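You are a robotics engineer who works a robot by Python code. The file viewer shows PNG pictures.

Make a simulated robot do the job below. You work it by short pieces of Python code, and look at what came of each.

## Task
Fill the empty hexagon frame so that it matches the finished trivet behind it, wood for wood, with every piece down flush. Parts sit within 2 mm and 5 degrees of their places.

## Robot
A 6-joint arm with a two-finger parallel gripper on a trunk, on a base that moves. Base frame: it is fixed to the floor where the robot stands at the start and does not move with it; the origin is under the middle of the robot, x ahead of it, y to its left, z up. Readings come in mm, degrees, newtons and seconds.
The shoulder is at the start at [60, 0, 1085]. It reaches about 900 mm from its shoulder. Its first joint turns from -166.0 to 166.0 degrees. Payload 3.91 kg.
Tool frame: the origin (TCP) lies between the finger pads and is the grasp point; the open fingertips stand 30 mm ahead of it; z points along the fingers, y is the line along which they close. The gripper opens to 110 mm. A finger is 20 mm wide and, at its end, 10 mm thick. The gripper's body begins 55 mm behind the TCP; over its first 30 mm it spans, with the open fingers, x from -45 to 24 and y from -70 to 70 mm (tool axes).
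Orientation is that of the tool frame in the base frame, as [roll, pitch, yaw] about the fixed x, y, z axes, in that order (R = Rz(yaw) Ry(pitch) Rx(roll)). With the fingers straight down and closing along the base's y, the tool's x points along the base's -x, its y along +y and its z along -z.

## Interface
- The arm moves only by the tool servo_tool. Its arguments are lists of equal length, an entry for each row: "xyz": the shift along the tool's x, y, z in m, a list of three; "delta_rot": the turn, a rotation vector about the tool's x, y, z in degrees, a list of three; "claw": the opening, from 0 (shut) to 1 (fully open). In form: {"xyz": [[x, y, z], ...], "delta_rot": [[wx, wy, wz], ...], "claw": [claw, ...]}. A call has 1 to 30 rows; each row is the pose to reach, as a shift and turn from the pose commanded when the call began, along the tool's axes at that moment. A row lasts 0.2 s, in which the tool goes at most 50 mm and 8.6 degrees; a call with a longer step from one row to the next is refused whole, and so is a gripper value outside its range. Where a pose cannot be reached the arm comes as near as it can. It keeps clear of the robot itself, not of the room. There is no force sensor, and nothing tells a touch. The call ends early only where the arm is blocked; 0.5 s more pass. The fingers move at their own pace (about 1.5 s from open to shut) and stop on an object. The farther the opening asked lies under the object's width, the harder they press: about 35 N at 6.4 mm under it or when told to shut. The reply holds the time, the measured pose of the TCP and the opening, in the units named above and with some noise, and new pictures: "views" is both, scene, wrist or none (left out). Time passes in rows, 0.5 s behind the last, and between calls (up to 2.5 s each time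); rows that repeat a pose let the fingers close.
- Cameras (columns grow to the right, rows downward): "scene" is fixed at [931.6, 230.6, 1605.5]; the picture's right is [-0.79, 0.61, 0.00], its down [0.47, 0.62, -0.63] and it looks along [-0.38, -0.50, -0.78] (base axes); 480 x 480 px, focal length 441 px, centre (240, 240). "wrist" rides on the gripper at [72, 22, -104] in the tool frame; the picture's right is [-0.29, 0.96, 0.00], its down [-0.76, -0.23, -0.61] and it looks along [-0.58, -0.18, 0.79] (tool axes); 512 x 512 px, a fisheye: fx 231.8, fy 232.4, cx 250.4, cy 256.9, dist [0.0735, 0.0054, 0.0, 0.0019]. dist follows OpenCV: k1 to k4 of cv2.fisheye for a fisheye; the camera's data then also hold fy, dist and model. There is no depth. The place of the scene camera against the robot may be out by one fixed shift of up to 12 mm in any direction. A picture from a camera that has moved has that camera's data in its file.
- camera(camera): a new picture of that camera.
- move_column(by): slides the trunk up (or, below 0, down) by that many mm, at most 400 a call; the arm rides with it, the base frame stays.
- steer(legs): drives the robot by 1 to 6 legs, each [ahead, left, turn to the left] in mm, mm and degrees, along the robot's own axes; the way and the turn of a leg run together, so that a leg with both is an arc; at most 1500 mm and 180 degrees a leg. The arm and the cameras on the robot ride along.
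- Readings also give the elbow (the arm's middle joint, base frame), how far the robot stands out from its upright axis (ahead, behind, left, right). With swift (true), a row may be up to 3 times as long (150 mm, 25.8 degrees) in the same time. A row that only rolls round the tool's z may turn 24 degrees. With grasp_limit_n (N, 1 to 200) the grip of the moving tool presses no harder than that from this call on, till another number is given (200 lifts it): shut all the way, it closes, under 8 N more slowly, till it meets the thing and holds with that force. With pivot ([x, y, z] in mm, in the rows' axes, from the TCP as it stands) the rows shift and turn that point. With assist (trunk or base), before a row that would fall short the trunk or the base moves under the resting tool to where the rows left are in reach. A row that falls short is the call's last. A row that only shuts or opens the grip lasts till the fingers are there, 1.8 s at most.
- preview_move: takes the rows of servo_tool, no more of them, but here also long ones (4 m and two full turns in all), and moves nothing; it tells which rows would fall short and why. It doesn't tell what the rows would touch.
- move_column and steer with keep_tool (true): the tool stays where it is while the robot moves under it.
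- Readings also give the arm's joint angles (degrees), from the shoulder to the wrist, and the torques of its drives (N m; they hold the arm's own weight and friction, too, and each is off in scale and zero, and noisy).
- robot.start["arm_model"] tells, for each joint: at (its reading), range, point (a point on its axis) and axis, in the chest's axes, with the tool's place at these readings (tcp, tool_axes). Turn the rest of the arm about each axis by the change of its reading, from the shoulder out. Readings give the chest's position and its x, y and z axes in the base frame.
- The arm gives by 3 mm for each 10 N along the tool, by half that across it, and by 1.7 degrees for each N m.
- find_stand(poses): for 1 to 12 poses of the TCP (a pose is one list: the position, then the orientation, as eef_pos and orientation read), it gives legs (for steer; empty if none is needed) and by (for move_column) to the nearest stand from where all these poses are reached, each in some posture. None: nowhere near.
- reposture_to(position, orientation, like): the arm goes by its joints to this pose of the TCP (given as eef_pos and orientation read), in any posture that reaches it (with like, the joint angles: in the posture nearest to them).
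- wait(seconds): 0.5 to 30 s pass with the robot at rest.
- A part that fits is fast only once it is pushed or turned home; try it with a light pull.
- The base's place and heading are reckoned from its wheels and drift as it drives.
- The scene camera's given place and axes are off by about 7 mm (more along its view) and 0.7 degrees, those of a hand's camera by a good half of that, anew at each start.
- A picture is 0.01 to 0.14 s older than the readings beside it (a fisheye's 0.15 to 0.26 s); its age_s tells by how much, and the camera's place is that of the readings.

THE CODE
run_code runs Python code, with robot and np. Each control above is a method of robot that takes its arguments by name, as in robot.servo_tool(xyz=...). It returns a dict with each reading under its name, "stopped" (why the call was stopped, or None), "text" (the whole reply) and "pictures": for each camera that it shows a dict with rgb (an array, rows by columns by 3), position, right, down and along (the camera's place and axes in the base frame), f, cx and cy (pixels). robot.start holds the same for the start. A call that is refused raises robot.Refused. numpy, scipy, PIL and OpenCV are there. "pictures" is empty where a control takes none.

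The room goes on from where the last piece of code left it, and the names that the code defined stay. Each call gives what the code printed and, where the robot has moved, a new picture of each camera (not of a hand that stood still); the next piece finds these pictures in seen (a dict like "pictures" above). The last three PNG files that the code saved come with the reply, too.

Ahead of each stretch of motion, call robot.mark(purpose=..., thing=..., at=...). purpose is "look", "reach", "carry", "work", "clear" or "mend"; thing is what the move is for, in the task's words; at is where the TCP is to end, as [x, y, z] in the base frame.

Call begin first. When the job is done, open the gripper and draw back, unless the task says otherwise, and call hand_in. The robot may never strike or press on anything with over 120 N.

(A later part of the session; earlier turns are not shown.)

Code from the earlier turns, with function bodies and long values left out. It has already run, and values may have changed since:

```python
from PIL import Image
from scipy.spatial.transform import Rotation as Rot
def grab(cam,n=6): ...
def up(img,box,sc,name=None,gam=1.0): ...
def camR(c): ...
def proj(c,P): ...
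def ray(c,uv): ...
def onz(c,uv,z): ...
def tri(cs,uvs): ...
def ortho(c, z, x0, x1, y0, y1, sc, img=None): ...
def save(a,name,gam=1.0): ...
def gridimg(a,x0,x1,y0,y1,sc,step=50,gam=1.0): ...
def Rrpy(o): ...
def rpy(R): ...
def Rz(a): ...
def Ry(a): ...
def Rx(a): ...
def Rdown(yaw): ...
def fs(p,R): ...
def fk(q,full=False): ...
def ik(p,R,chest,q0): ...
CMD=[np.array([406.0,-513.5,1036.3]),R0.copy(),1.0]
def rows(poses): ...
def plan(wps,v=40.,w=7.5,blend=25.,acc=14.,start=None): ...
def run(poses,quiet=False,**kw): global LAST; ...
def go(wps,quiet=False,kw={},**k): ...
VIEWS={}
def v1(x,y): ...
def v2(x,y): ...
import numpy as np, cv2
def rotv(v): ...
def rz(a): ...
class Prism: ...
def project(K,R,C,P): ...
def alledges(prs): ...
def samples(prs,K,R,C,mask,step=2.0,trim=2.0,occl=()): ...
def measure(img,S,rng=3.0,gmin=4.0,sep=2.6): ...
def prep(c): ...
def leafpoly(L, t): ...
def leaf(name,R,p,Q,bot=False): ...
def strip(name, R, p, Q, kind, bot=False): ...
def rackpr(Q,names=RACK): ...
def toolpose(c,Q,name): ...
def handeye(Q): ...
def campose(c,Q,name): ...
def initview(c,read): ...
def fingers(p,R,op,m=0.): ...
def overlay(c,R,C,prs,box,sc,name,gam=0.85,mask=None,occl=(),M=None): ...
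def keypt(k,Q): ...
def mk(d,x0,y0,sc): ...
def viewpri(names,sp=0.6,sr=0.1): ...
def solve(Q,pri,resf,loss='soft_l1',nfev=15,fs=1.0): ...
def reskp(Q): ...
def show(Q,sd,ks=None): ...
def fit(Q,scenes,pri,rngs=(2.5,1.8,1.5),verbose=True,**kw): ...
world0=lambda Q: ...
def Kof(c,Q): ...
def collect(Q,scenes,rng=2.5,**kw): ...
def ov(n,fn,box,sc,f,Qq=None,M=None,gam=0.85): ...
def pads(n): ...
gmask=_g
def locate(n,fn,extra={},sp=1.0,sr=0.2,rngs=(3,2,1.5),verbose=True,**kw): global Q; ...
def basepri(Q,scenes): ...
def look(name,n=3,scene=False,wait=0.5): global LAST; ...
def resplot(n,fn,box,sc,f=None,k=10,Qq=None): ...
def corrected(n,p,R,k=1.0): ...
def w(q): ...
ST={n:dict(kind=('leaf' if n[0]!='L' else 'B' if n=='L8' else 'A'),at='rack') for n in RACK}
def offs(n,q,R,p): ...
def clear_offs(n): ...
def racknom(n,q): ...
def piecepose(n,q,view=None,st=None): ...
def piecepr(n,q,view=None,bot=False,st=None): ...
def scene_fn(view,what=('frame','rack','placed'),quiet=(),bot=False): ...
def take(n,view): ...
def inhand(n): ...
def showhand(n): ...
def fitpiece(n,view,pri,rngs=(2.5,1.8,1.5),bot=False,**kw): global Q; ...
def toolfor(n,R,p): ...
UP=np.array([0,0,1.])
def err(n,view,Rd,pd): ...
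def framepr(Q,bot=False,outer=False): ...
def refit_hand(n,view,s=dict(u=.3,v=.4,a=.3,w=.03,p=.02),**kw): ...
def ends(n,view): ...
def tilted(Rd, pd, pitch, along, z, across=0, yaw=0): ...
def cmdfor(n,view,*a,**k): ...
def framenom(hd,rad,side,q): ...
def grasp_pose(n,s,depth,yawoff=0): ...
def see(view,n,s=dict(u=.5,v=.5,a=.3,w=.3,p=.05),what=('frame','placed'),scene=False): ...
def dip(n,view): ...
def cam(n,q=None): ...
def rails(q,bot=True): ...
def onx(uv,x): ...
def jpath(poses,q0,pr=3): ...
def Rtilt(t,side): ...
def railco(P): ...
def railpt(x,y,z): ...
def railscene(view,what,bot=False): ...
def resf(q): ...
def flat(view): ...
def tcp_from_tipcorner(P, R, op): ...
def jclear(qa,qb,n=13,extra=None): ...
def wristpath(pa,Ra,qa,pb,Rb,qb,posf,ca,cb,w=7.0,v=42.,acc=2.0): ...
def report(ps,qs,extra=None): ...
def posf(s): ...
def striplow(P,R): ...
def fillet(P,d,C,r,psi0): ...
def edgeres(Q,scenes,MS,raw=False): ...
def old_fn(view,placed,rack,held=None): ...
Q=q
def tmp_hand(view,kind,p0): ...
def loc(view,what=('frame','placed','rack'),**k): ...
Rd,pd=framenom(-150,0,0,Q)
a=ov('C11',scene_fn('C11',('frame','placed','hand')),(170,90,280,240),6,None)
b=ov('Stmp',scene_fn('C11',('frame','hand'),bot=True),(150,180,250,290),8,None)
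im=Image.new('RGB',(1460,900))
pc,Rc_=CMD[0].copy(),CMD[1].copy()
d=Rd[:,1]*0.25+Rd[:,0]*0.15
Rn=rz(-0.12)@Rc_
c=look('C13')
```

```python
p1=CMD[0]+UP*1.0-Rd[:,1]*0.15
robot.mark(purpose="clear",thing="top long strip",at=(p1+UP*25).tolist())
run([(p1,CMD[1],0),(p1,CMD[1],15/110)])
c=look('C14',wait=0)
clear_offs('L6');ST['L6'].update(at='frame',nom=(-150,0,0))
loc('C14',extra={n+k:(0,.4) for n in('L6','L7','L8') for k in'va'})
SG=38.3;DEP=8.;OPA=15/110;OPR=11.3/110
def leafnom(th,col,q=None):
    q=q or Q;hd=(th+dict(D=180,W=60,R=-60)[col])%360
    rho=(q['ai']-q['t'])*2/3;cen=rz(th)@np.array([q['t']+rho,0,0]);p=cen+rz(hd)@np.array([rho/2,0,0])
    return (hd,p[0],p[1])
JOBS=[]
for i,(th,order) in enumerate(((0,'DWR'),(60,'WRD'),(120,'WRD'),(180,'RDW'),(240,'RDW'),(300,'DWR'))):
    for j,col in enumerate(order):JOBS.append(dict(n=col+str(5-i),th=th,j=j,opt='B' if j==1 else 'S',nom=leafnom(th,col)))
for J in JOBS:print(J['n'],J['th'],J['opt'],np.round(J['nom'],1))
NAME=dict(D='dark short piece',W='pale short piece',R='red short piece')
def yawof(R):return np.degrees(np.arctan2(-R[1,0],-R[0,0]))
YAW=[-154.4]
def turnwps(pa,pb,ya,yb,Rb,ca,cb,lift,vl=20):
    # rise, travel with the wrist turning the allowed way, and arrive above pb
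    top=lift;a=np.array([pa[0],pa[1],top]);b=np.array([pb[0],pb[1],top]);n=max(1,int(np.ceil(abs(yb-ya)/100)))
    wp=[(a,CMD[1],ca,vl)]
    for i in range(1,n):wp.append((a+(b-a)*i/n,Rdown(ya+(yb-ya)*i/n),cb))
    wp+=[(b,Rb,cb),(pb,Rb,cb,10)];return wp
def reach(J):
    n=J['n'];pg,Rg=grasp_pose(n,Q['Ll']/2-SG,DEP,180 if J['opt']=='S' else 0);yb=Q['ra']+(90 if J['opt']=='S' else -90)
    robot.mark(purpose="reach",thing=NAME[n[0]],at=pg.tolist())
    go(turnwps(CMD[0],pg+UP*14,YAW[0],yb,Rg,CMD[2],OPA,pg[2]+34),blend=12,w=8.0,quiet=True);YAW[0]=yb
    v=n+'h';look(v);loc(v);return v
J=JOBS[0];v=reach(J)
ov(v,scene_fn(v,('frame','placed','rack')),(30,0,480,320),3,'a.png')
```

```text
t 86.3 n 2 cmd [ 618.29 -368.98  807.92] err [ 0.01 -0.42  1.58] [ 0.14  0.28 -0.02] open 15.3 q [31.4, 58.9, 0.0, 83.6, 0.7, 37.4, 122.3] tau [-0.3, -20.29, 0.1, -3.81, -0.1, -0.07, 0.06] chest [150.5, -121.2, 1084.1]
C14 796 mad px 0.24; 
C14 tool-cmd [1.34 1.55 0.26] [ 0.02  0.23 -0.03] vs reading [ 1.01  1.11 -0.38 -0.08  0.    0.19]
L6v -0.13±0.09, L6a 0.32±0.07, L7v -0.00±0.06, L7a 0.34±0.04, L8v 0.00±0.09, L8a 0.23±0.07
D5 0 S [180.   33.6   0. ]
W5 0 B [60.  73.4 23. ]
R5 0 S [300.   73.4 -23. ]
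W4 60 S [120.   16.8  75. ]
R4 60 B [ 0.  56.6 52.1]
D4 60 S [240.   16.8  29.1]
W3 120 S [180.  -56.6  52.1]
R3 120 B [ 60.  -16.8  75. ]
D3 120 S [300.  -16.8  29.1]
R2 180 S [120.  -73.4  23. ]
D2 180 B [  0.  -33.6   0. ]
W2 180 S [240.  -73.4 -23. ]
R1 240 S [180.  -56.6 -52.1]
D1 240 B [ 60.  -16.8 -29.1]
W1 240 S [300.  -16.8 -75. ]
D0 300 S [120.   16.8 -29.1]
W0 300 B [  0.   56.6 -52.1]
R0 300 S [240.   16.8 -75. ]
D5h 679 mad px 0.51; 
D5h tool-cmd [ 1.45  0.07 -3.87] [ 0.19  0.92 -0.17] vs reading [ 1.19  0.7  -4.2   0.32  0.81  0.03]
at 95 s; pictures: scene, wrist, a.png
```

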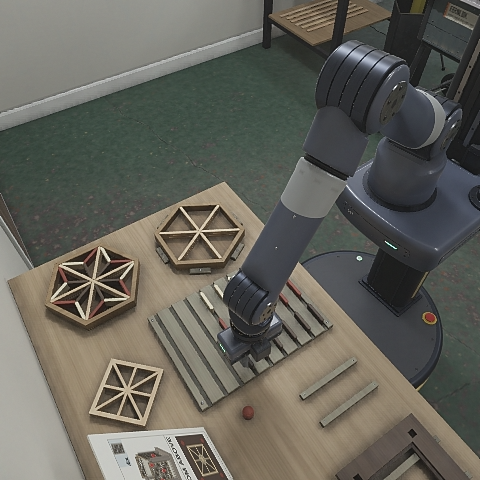

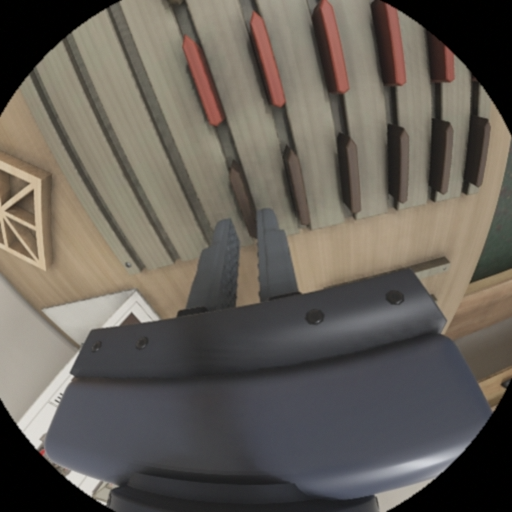

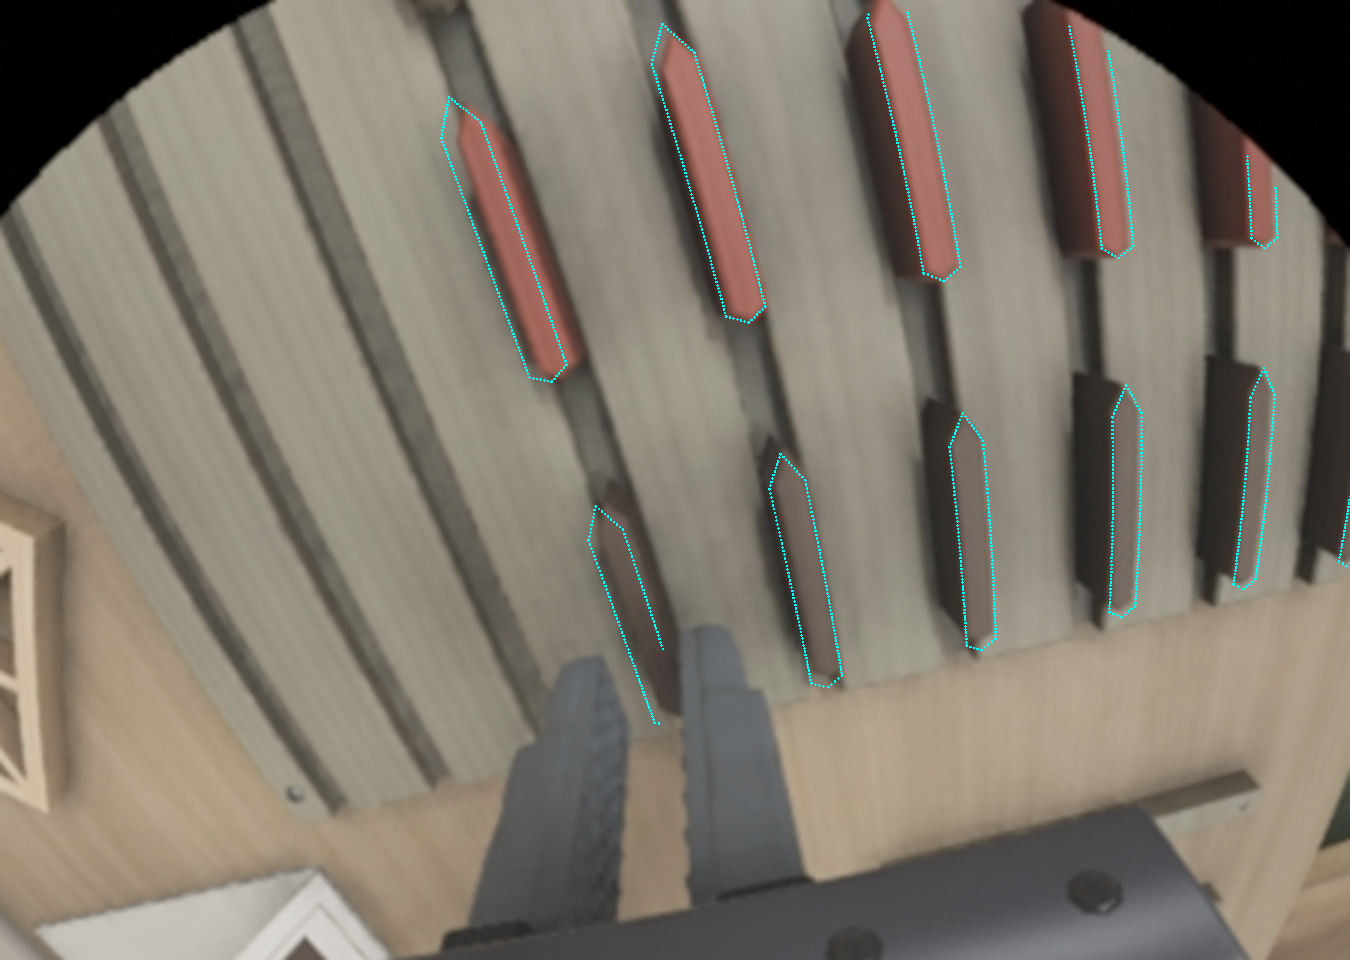

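```python
def coarse(view,fn,rad=3.5,step=0.5):
    c=VIEWS[view]
    for k in('_x','_y','_z','_a','_b','_c'):Q[view+k]=0
    R,C=campose(c,Q,view);K=Kof(c,Q);prs=fn(Q);S=samples(prs,K,R,C,gmask(c),step=3);E=alledges(prs)[0]
    P=E[S['I'],0]+S['T'][:,None]*(E[S['I'],1]-E[S['I'],0]);im=np.sqrt(np.maximum(c['rgb'],1)).astype(np.float32)
    gx=cv2.Sobel(im,cv2.CV_32F,1,0);gy=cv2.Sobel(im,cv2.CV_32F,0,1);best=[]
    for dx in np.arange(-rad,rad+.01,step):
        for dy in np.arange(-rad,rad+.01,step):
            u=(project(K,R,C+[dx,dy,0],P)-.5).astype(np.float32)
            g=cv2.remap(gx,u[None,:,0],u[None,:,1],1)[0]*S['n'][:,:1]+cv2.remap(gy,u[None,:,0],u[None,:,1],1)[0]*S['n'][:,1:]
            best.append((np.sqrt(np.sqrt((g**2).sum(1))).mean()*(1-.003*(dx*dx+dy*dy)),dx,dy))
    s,dx,dy=max(best);Q[view+'_x'],Q[view+'_y']=dx,dy;return dx,dy
def loc(view,what=('frame','placed','rack'),quiet=(),**k):
    fn=scene_fn(view,what,quiet);d=coarse(view,fn);return locate(view,fn,rngs=(2,1.5,1.2),**k)
loc('D5h')
ov('D5h',scene_fn('D5h',('frame','placed','rack')),(130,0,480,270),3.5,'a.png')
```

```text
D5h 734 mad px 0.36; 
D5h tool-cmd [2.12 0.02 0.16] [ 0.05 -0.06 -0.1 ] vs reading [ 1.86  0.65 -0.16  0.18 -0.16  0.11]
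at 95 s; pictures: a.png
```

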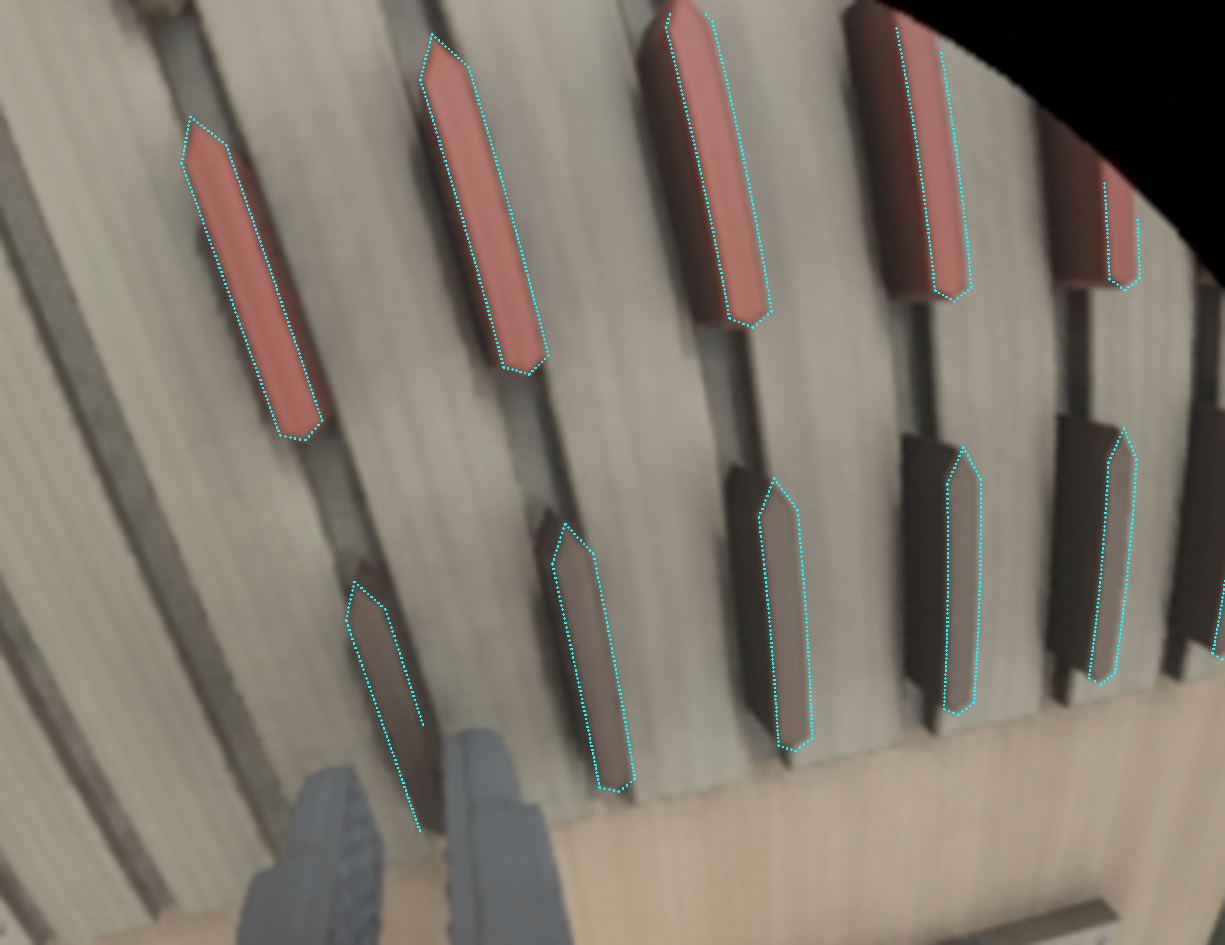

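```python
Y0=0.35
def grip(J,v,show_=False):
    n=J['n'];pg,Rg=grasp_pose(n,Q['Ll']/2-SG,DEP,180 if J['opt']=='S' else 0);pg=pg-Rg[:,1]*Y0
    p1,R1=corrected(v,pg,Rg)
    run(plan([(p1+UP*9.5,R1,CMD[2]),(p1,R1,CMD[2])],v=8,acc=6,blend=2)+[(p1,R1,0.0)],quiet=True)
    g=n+'g';c=look(g,wait=0);loc(g,quiet=(n,));take(n,g);showhand(n);print('opening',c['read']['opening'])
    return g
g=grip(J,v)
n=J['n'];s=ST[n]
q,sd,M=fit(Q,{g:scene_fn(g,(n,))},{n+'u':(0,.7),n+'v':(0,.7)},rngs=(2,1.5,1.2));show(q,sd)
ov(g,scene_fn(g,('rack','hand')),(190,130,320,250),9,'a.png',gam=.7)
```

```text
D5g 687 mad px 0.34; 
D5g tool-cmd [ 1.92 -0.13  0.33] [ 0.27 -0.25 -0.28] vs reading [ 1.64  0.59  0.1   0.3  -0.25 -0.07]
D5 in hand p [11.99  0.19 22.12] rot off (tool axes) [-0.18  0.24 -0.19]
opening 5.9
D5g 25 mad px 0.34; 
D5u 0.50±0.20, D5v -0.30±0.07
at 97 s; pictures: scene, wrist, a.png
```

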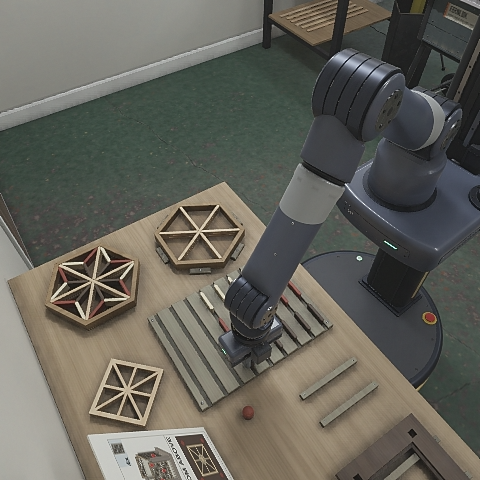

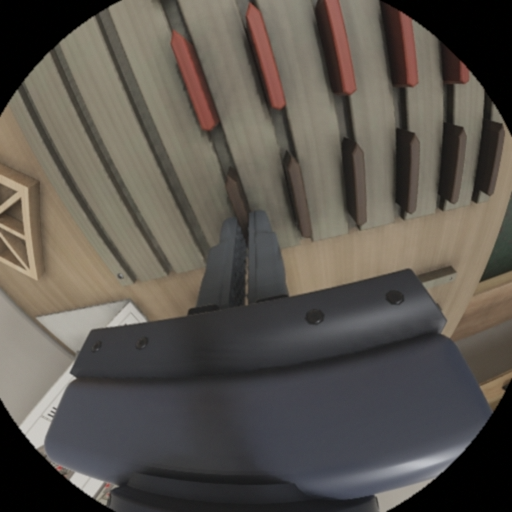

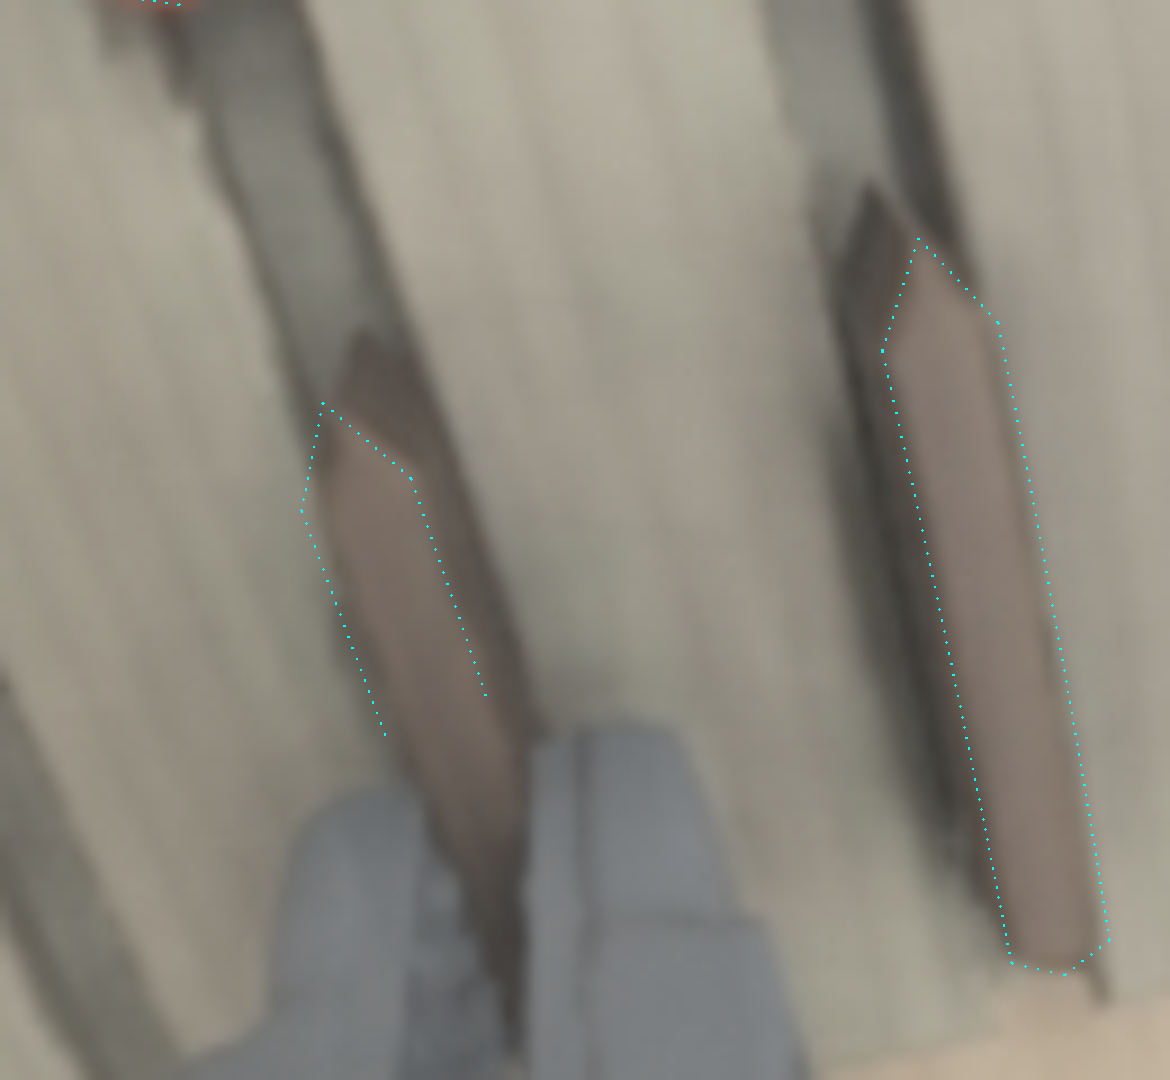

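```python
def square(n):
    s=ST[n];Rn=np.round(s['R']);pv=np.degrees(Rot.from_matrix(s['R']@Rn.T).as_rotvec())
    s['R']=rotv([0,pv[1]*.7,0])@Rn;s['p']=np.array([s['p'][0],0.4,s['p'][2]]);clear_offs(n)
def carry(J,al=-0.6):
    global Rd,pd
    n=J['n'];square(n);Rd,pd=framenom(*J['nom'],Q);pt,Rt=toolfor(n,*tilted(Rd,pd,0,al,25));pf,_=toolfor(n,Rd,pd)
    yb=yawof(Rt);yb=yb-360 if yb>135 else yb
    robot.mark(purpose="carry",thing=NAME[n[0]]+" into its triangle",at=pf.tolist())
    go(turnwps(CMD[0],pt,YAW[0],yb,Rt,0,0,pf[2]+42),blend=12,w=8.0,quiet=True);YAW[0]=yb
    v=n+'o';look(v);loc(v,('frame','placed'));return v
for n_ in('L6','L7','L8'):
    for k in'uva':Q[n_+k]=0
v=carry(J)
loc(v,('frame','placed'),extra={n_+k:(0,.4) for n_ in('L6','L7','L8') for k in'va'})
err(J['n'],v,Rd,pd)
ov(v,scene_fn(v,('frame','placed','hand'),bot=True),(50,0,430,290),3.6,'a.png')
```

```text
D5o 1057 mad px 0.22; 
D5o tool-cmd [ 0.68 -0.27  0.21] [-0.04 -0.08 -0.46] vs reading [ 1.17  0.18 -0.42 -0.04 -0.05 -0.14]
D5o 1051 mad px 0.20; 
D5o tool-cmd [1.08 0.06 0.08] [-0.19  0.13 -0.34] vs reading [ 1.57  0.51 -0.55 -0.18  0.16 -0.02]
L6v 0.01±0.07, L6a 0.11±0.04, L7v 0.27±0.06, L7a 0.24±0.04, L8v 0.18±0.08, L8a 0.08±0.04
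D5 err along,across,up [-1.63 -0.14 25.1 ] roll,pitch,yaw [ 0.2  -0.11 -0.34]
at 102 s; pictures: scene, wrist, a.png
```

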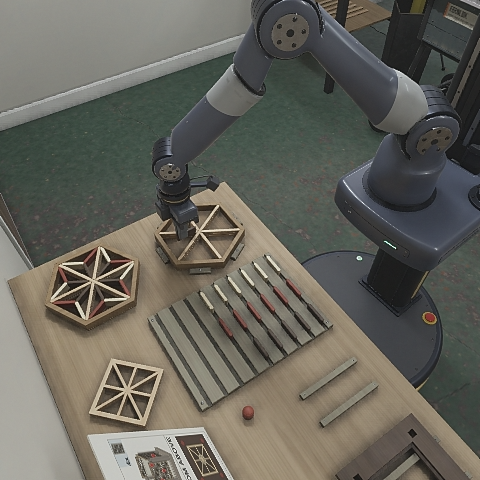

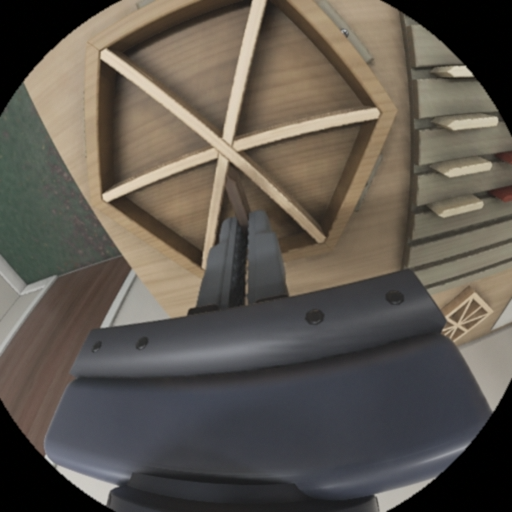

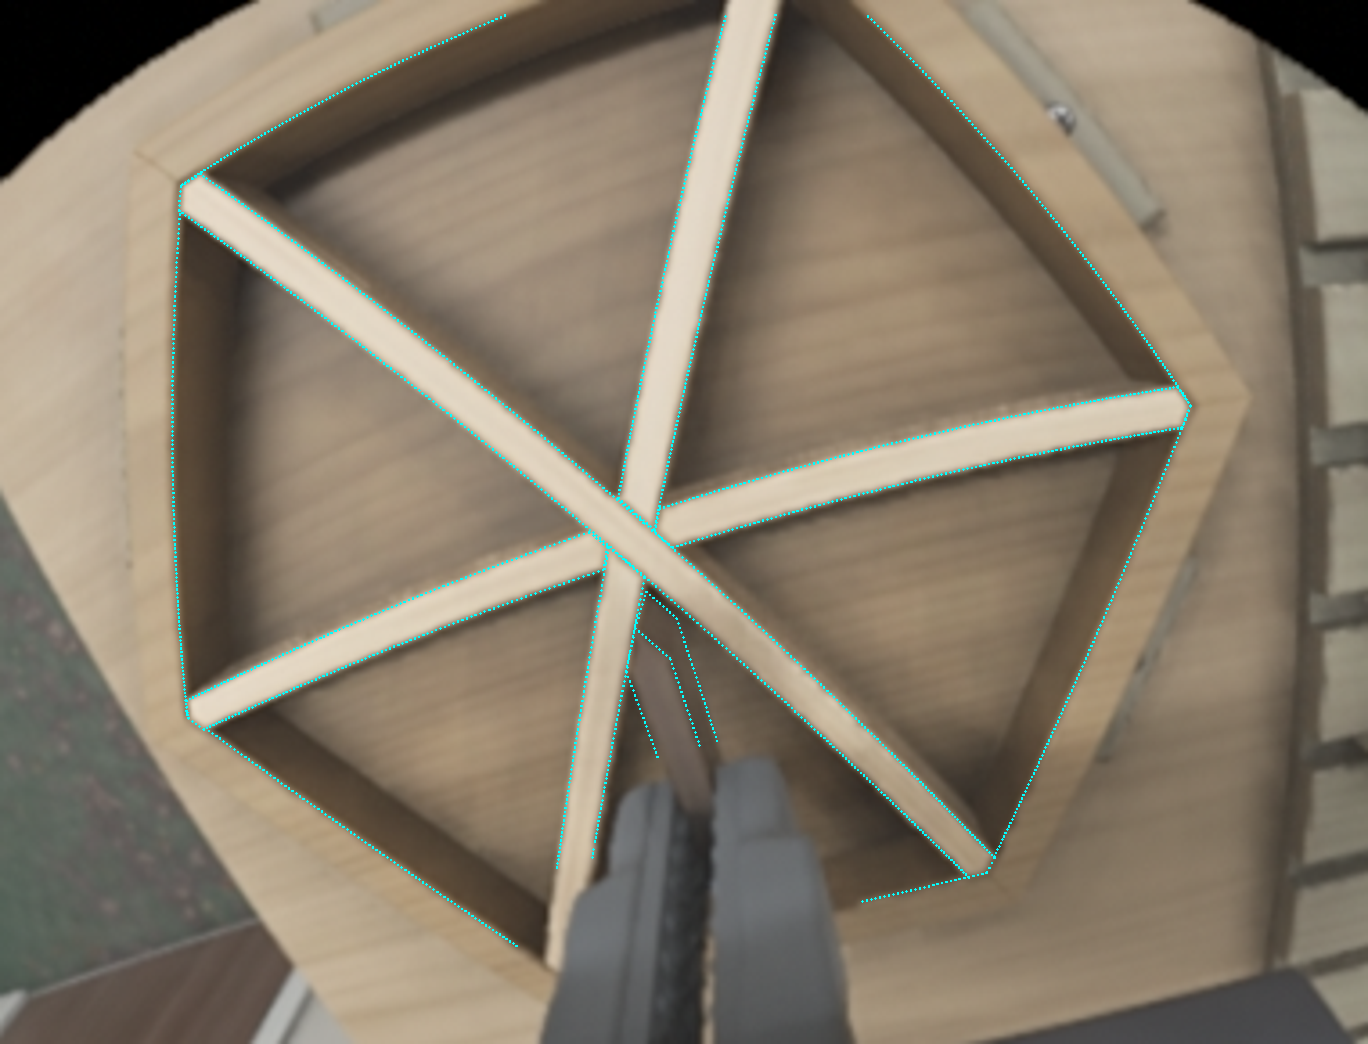

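```python
def target(J):
    """the leaf's place in the triangle as the strips really lie"""
    Rn,pn=framenom(*J['nom'],Q);th=J['th'];c0=np.array([Q['fx'],Q['fy']]);cen=c0+rz(Q['fa']+th)[:2,0]*60;lines=[]
    for n in('L6','L7','L8'):
        if (ST[n]['nom'][0]-th)%180 in(30,150):
            R,p=piecepose(n,Q);nr=R[:2,1]*np.sign(R[:2,1]@(cen-p[:2]));lines.append((nr,nr@p[:2]+Q['t']/2))
    nr=-rz(Q['fa']+th)[:2,0];lines.append((nr,nr@c0-Q['ai']))
    V=[np.linalg.solve([lines[a][0],lines[b][0]],[lines[a][1],lines[b][1]]) for a,b in((0,1),(0,2),(1,2))]
    G=np.mean(V,0);v=max(V,key=lambda x:x@Rn[:2,0]);d=v-G;rho=np.linalg.norm(d)
    return rz(np.degrees(np.arctan2(d[1],d[0]))),np.r_[(v+G)/2,pn[2]],rho
def lower(J,v,al=-0.8,fin=0.25,stop=None):
    global Rd,pd
    n=J['n'];Rd,pd,rho=target(J);print('rho %.2f'%rho,end=' ');err(n,v,Rd,pd)
    wp=[(*cmdfor(n,v,0,al,22.8),0,3),(*cmdfor(n,v,0,al,17),0,4)]
    if stop is None:wp+=[(*cmdfor(n,v,0,al,4),0,7),(*cmdfor(n,v,0,fin,1.5),0,3),(*cmdfor(n,v,0,fin,-0.6),0,3)]
    else:wp+=[(*cmdfor(n,v,0,al,stop),0,4)]
    go(wp,v=7,w=3,acc=4,blend=0.5,quiet=True)
    s=n+'s';c=look(s);loc(s,('frame','placed'));e,er=err(n,s,Rd,pd);print('tau',c['read']['joint torques'],'free',VIEWS[v]['read']['joint torques']);return s,e,er
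s,e,er=lower(J,v)
ov(s,scene_fn(s,('frame','placed','hand')),(180,120,310,250),9,'a.png',gam=.7)
```

```text
rho 52.96 D5 err along,across,up [-1.51  0.03 25.1 ] roll,pitch,yaw [ 0.2  -0.11 -0.47]
D5s 1139 mad px 0.28; 
D5s tool-cmd [1.46 0.05 0.01] [-0.41  0.45 -0.32] vs reading [ 2.46 -0.34 -0.44 -0.24  0.27 -0.2 ]
D5 err along,across,up [-0.01  0.08 -0.6 ] roll,pitch,yaw [ 0.25 -0.3   0.02]
tau [-0.16, -20.73, 0.22, -3.97, -0.04, -0.03, 0.05] free [-0.09, -20.47, 0.09, -4.47, -0.08, 0.01, 0.04]
at 104 s; pictures: scene, wrist, a.png
```

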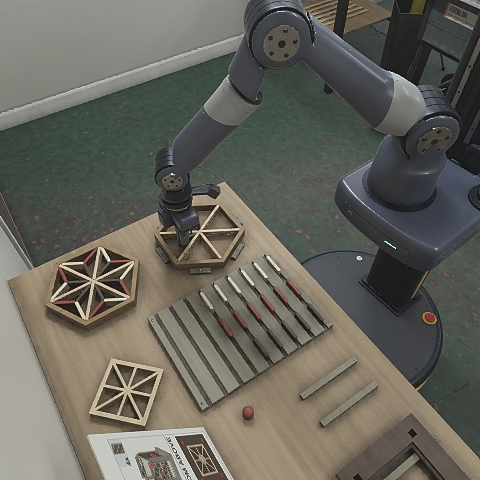

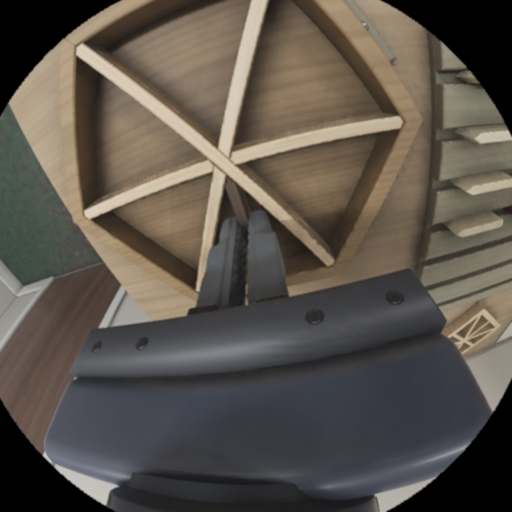

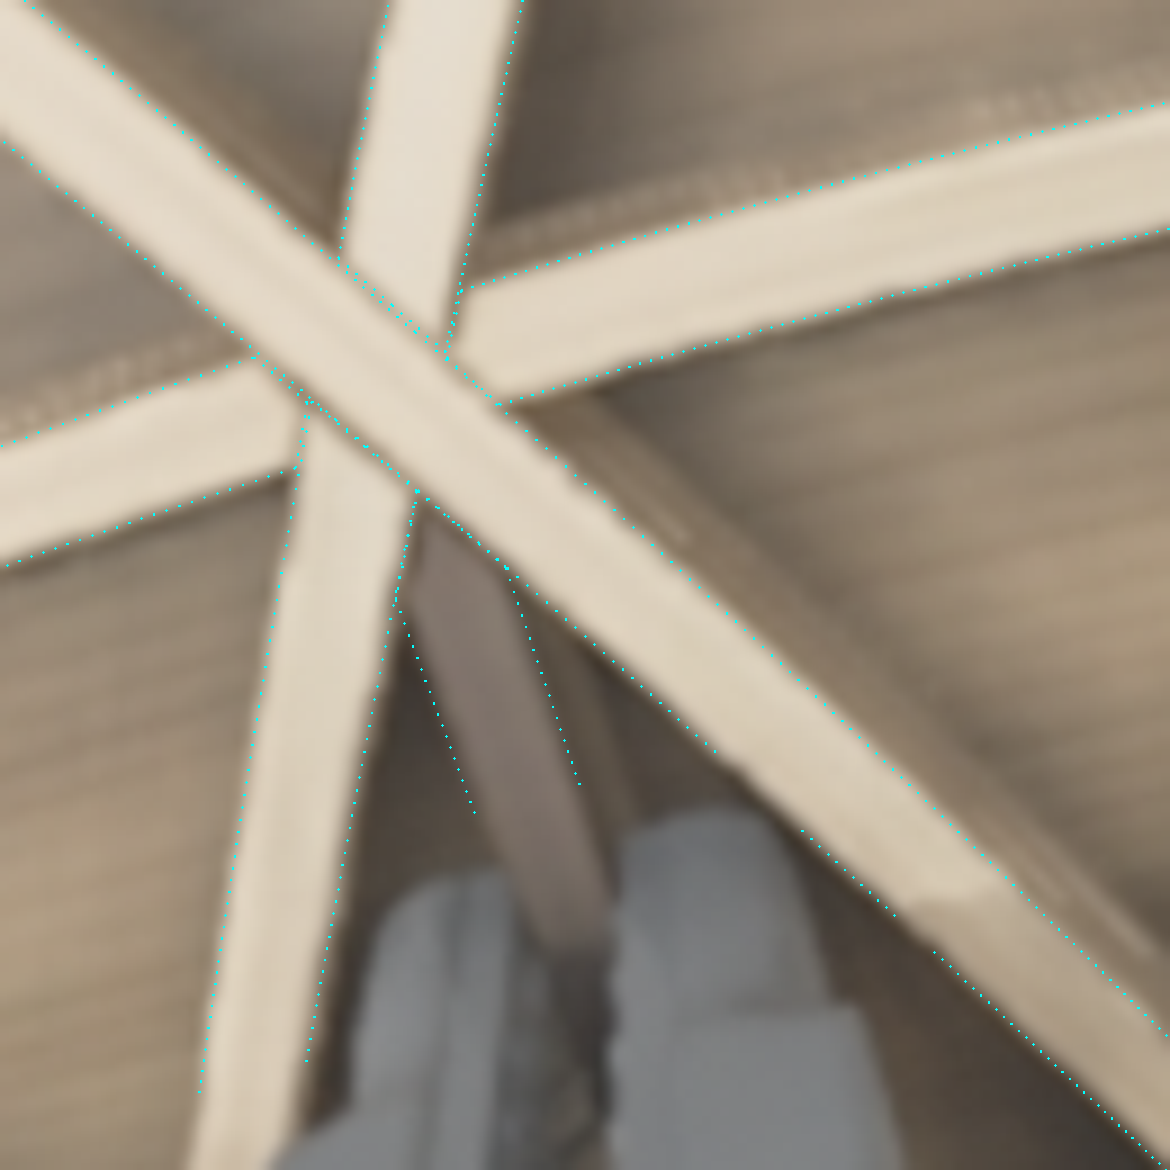

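```python
def setoffs(n,R,p):
    clear_offs(n);Rn,pn=piecepose(n,Q);d=Rn.T@(p-pn);Q[n+'u'],Q[n+'v']=d[0],d[1];Q[n+'a']=np.degrees(Rot.from_matrix(Rn.T@R).as_rotvec()[2])
def release(J,s,dp=np.zeros(3)):
    n=J['n'];R,p=piecepose(n,Q,s)
    robot.mark(purpose="clear",thing=NAME[n[0]],at=(CMD[0]+UP*30).tolist())
    run([(CMD[0]+dp,CMD[1],OPR)],quiet=True)
    ST[n].update(at='frame',nom=J['nom']);setoffs(n,R,p+dp)
    r_=n+'r';c=look(r_,wait=0);print('released, opening',c['read']['opening']);return r_
r_=release(J,s)
J=JOBS[1];v=reach(J);g=grip(J,v)
ov(g,scene_fn(g,('rack','hand','frame','placed')),(60,20,440,330),3.4,'a.png',gam=.8)
```

```text
released, opening 12.0
W5h 755 mad px 0.21; 
W5h tool-cmd [ 0.75  0.05 -0.5 ] [-0.06  0.03 -0.15] vs reading [-0.03 -0.01 -0.15 -0.07  0.11 -0.12]
W5g 729 mad px 0.23; 
W5g tool-cmd [ 0.83  0.12 -0.02] [-0.04 -0.01 -0.41] vs reading [ 0.25 -0.15  0.04 -0.14 -0.1  -0.26]
W5 in hand p [-12.14   0.31  22.48] rot off (tool axes) [ 0.05 -0.02 -0.26]
opening 5.7
at 111 s; pictures: scene, wrist, a.png
```

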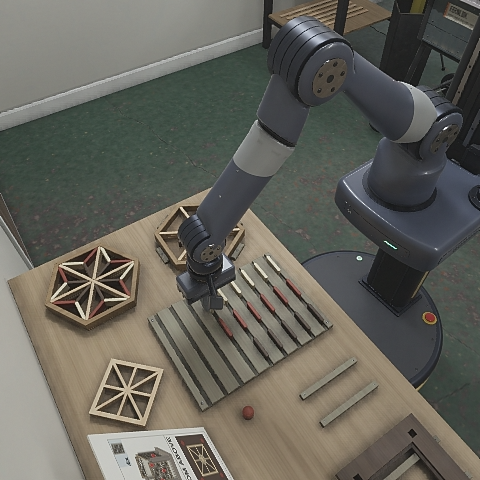

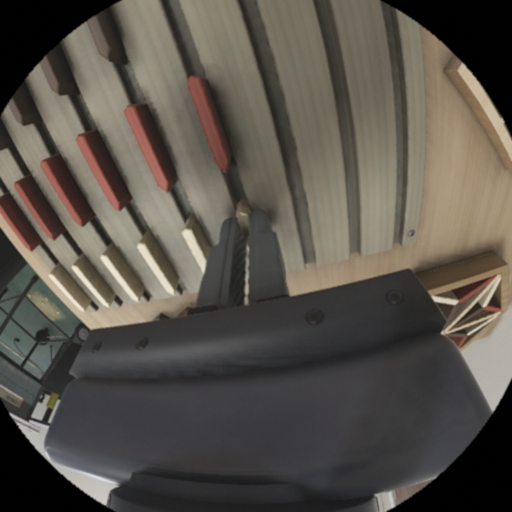

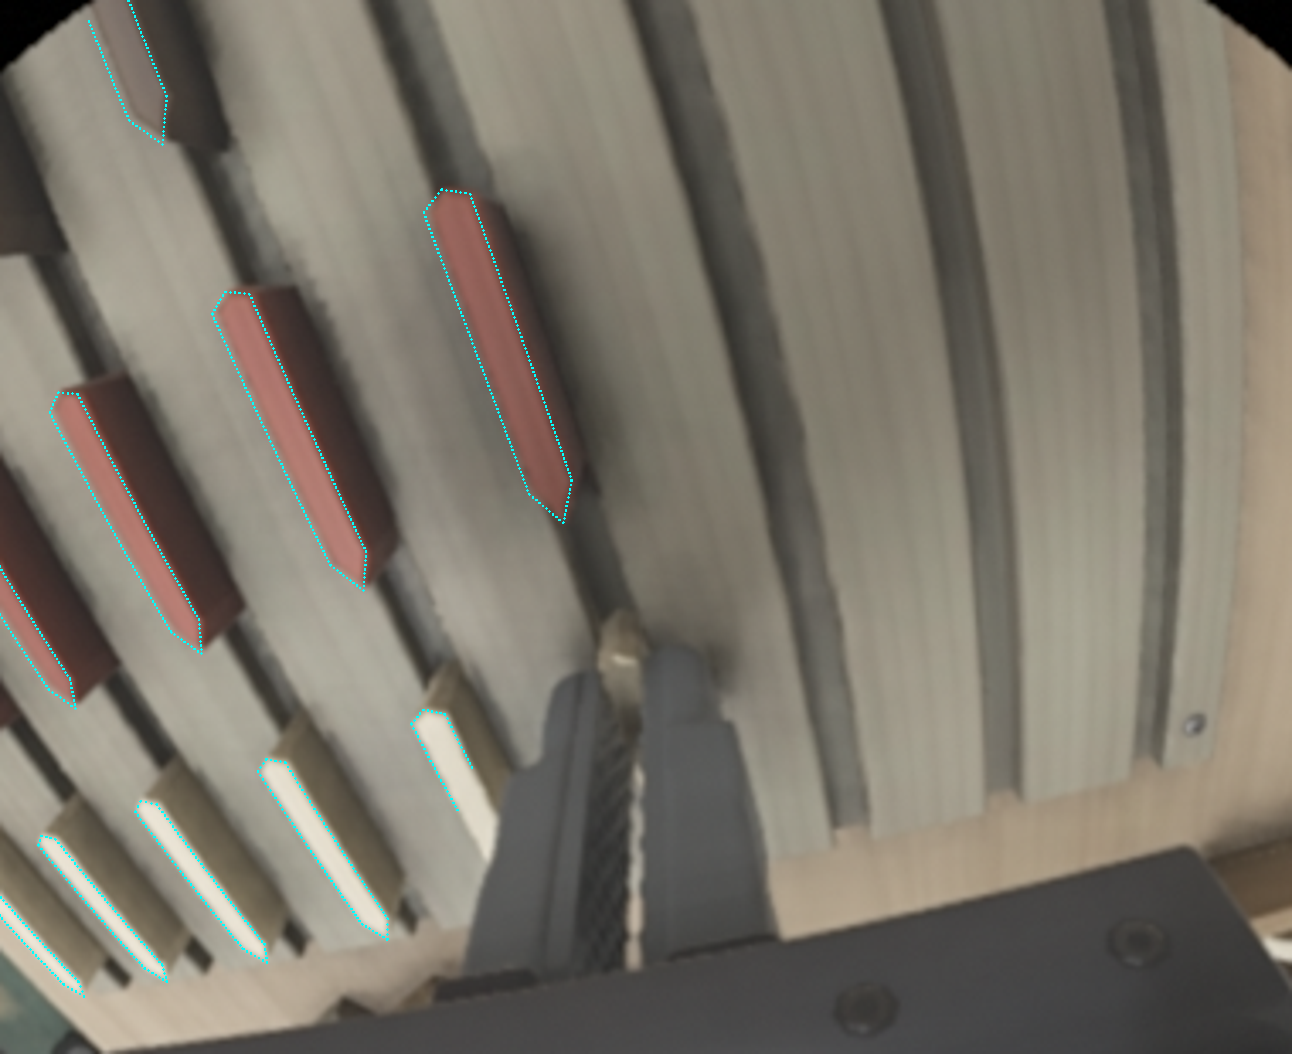

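```python
def mates(J):return [K['n'] for K in JOBS if K['th']==J['th'] and ST[K['n']]['at']=='frame']
def survey(J,v):
    ex={n_+k:(Q.get(n_+k,0),s) for n_ in('L6','L7','L8') for k,s in(('v',.08),('a',.05))}
    ex.update({m+k:(Q.get(m+k,0),s) for m in mates(J) for k,s in(('u',.3),('v',.4),('a',.6))})
    locate(v,scene_fn(v,('frame','placed')),ex,rngs=(1.8,1.3))
def blunt_gaps(J):
    # where the mates' blunt tips lie against the triangle's middle, in the axes of the piece to be placed
    Rd_,pd_,rho=target(J);G=pd_-Rd_[:,0]*rho/2
    for m in mates(J):
        R,p=piecepose(m,Q);b=p-R[:,0]*Q['Ll']/2;print(m,'blunt tip from the middle: own axes',(R.T@(b-G))[:2],'in new piece axes',(Rd_.T@(b-G))[:2])
v=carry(J,-0.3);survey(J,v);blunt_gaps(J)
Rd,pd,rho=target(J);err(J['n'],v,Rd,pd)
ov(v,scene_fn(v,('frame','placed','hand'),bot=True),(60,20,440,330),3.4,'a.png')
```

```text
W5o 1064 mad px 0.28; 
W5o tool-cmd [2.6  0.14 0.34] [-0.39  0.13 -0.5 ] vs reading [ 2.34  0.97  0.65 -0.28  0.06 -0.08]
W5o 1067 mad px 0.21; 
W5o tool-cmd [ 2.52 -0.33  0.29] [-0.13  0.08 -0.52] vs reading [ 2.26  0.5   0.6  -0.02  0.01 -0.1 ]
L6v 0.19±0.05, L6a 0.15±0.03, L7v 0.38±0.05, L7a 0.10±0.03, L8v -0.12±0.05, L8a 0.14±0.03, D5u -0.41±0.25, D5v 0.08±0.07, D5a 0.70±0.23
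D5 blunt tip from the middle: own axes [-0.09 -0.23] in new piece axes [0.24 0.04]
W5 err along,across,up [ 0.75 -2.39 25.26] roll,pitch,yaw [-0.01  0.15 -0.57]
at 117 s; pictures: scene, wrist, a.png
```

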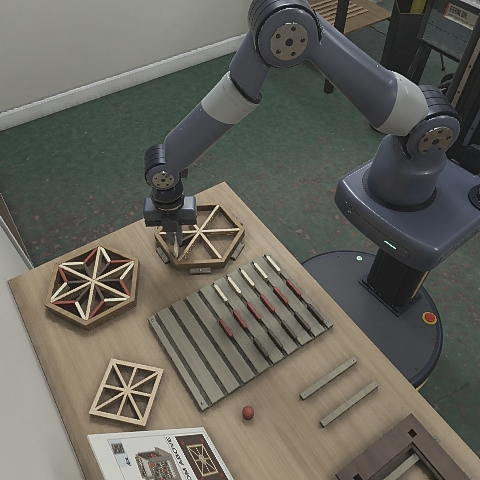

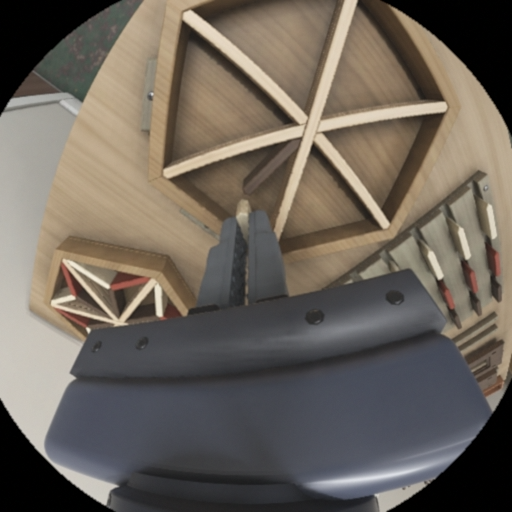

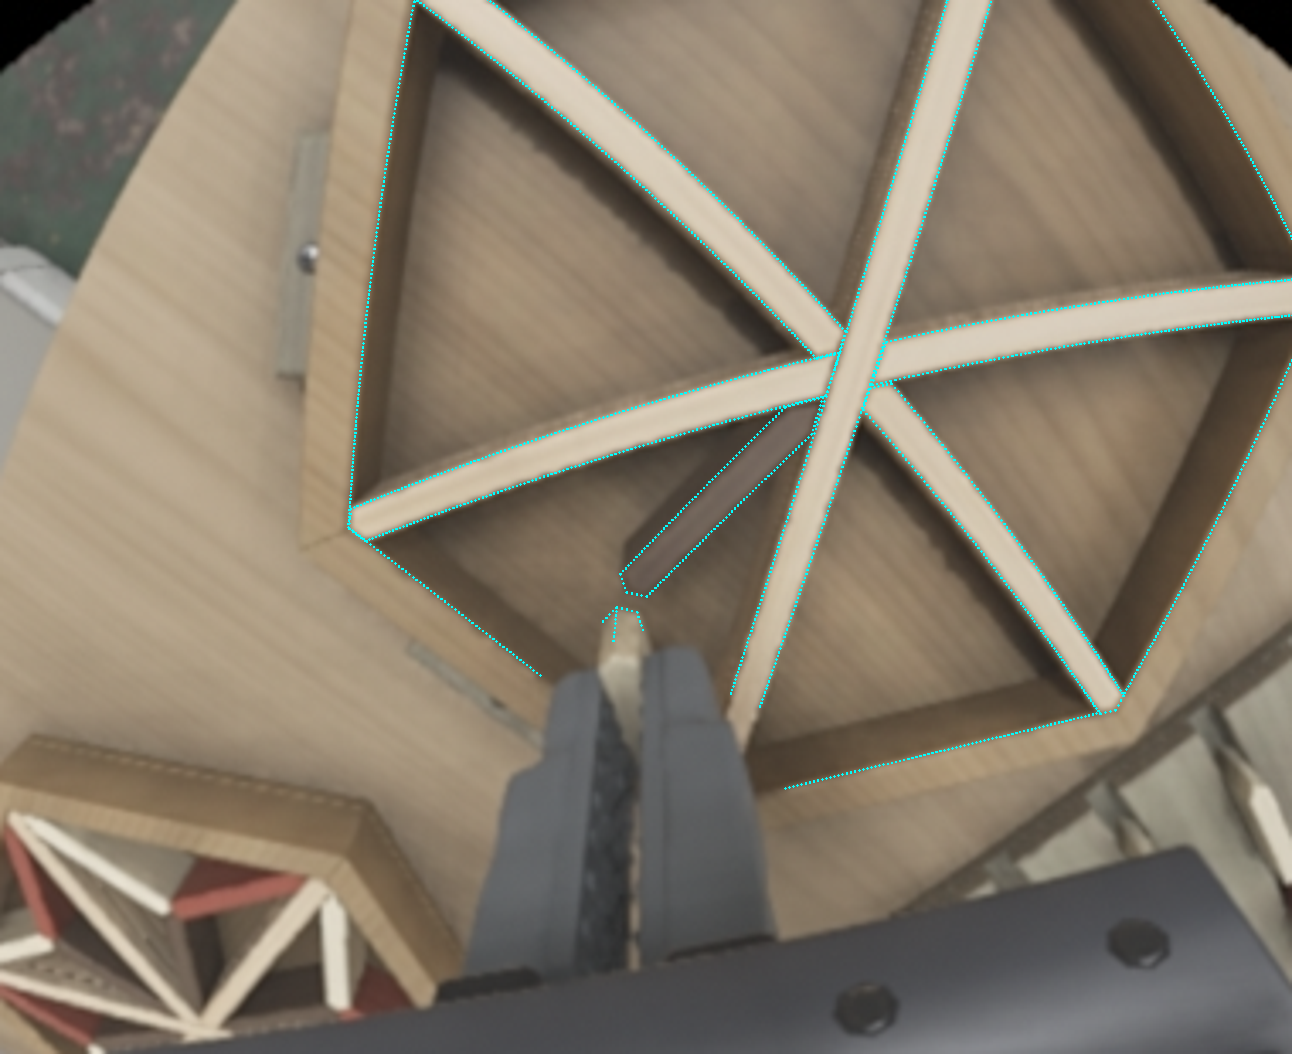

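```python
def lower(J,v,fin=0.25,stop=None):
    global Rd,pd
    n=J['n'];Rd,pd,rho=target(J);print('rho %.2f'%rho,end=' ');e0,_=err(n,v,Rd,pd);k={};al=-0.8
    if J['j']==1:
        sg=np.sign(Rd[:,1]@piecepose(mates(J)[0],Q)[0][:,0]);k=dict(across=-.3*sg,yaw=.5*sg);al=-0.55
    if J['j']==2:al=-0.35;fin=0.0
    wp=[(*cmdfor(n,v,0,al,23.3,**k),0,2.5),(*cmdfor(n,v,0,al,17,**k),0,3.5)]
    if stop is None:wp+=[(*cmdfor(n,v,0,al,5,**k),0,7),(*cmdfor(n,v,0,fin,1.8),0,3),(*cmdfor(n,v,0,fin,-0.6),0,3)]
    else:wp+=[(*cmdfor(n,v,0,al,stop,**k),0,4)]
    go(wp,v=7,w=3,acc=4,blend=0.4,quiet=True)
    s=n+'s';c=look(s);loc(s,('frame','placed'));e,er=err(n,s,Rd,pd);print('tau',c['read']['joint torques'],'free',VIEWS[v]['read']['joint torques']);return s,e,er
s,e,er=lower(J,v)
ov(s,scene_fn(s,('frame','placed','hand')),(180,130,330,270),8,'a.png',gam=.7)
```

```text
rho 53.13 W5 err along,across,up [ 0.75 -2.39 25.26] roll,pitch,yaw [-0.01  0.15 -0.57]
W5s 1110 mad px 0.20; 
W5s tool-cmd [ 2.54 -0.53  0.46] [-0.2   0.32 -0.11] vs reading [ 2.46  0.55 -0.3   0.05  0.15 -0.19]
W5 err along,across,up [ 0.02  0.02 -0.47] roll,pitch,yaw [0.17 0.19 0.4 ]
tau [-0.26, -21.07, 0.15, -4.03, -0.06, 0.16, 0.04] free [0.0, -21.04, 0.17, -4.66, -0.09, 0.0, 0.05]
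at 119 s; pictures: scene, wrist, a.png
```

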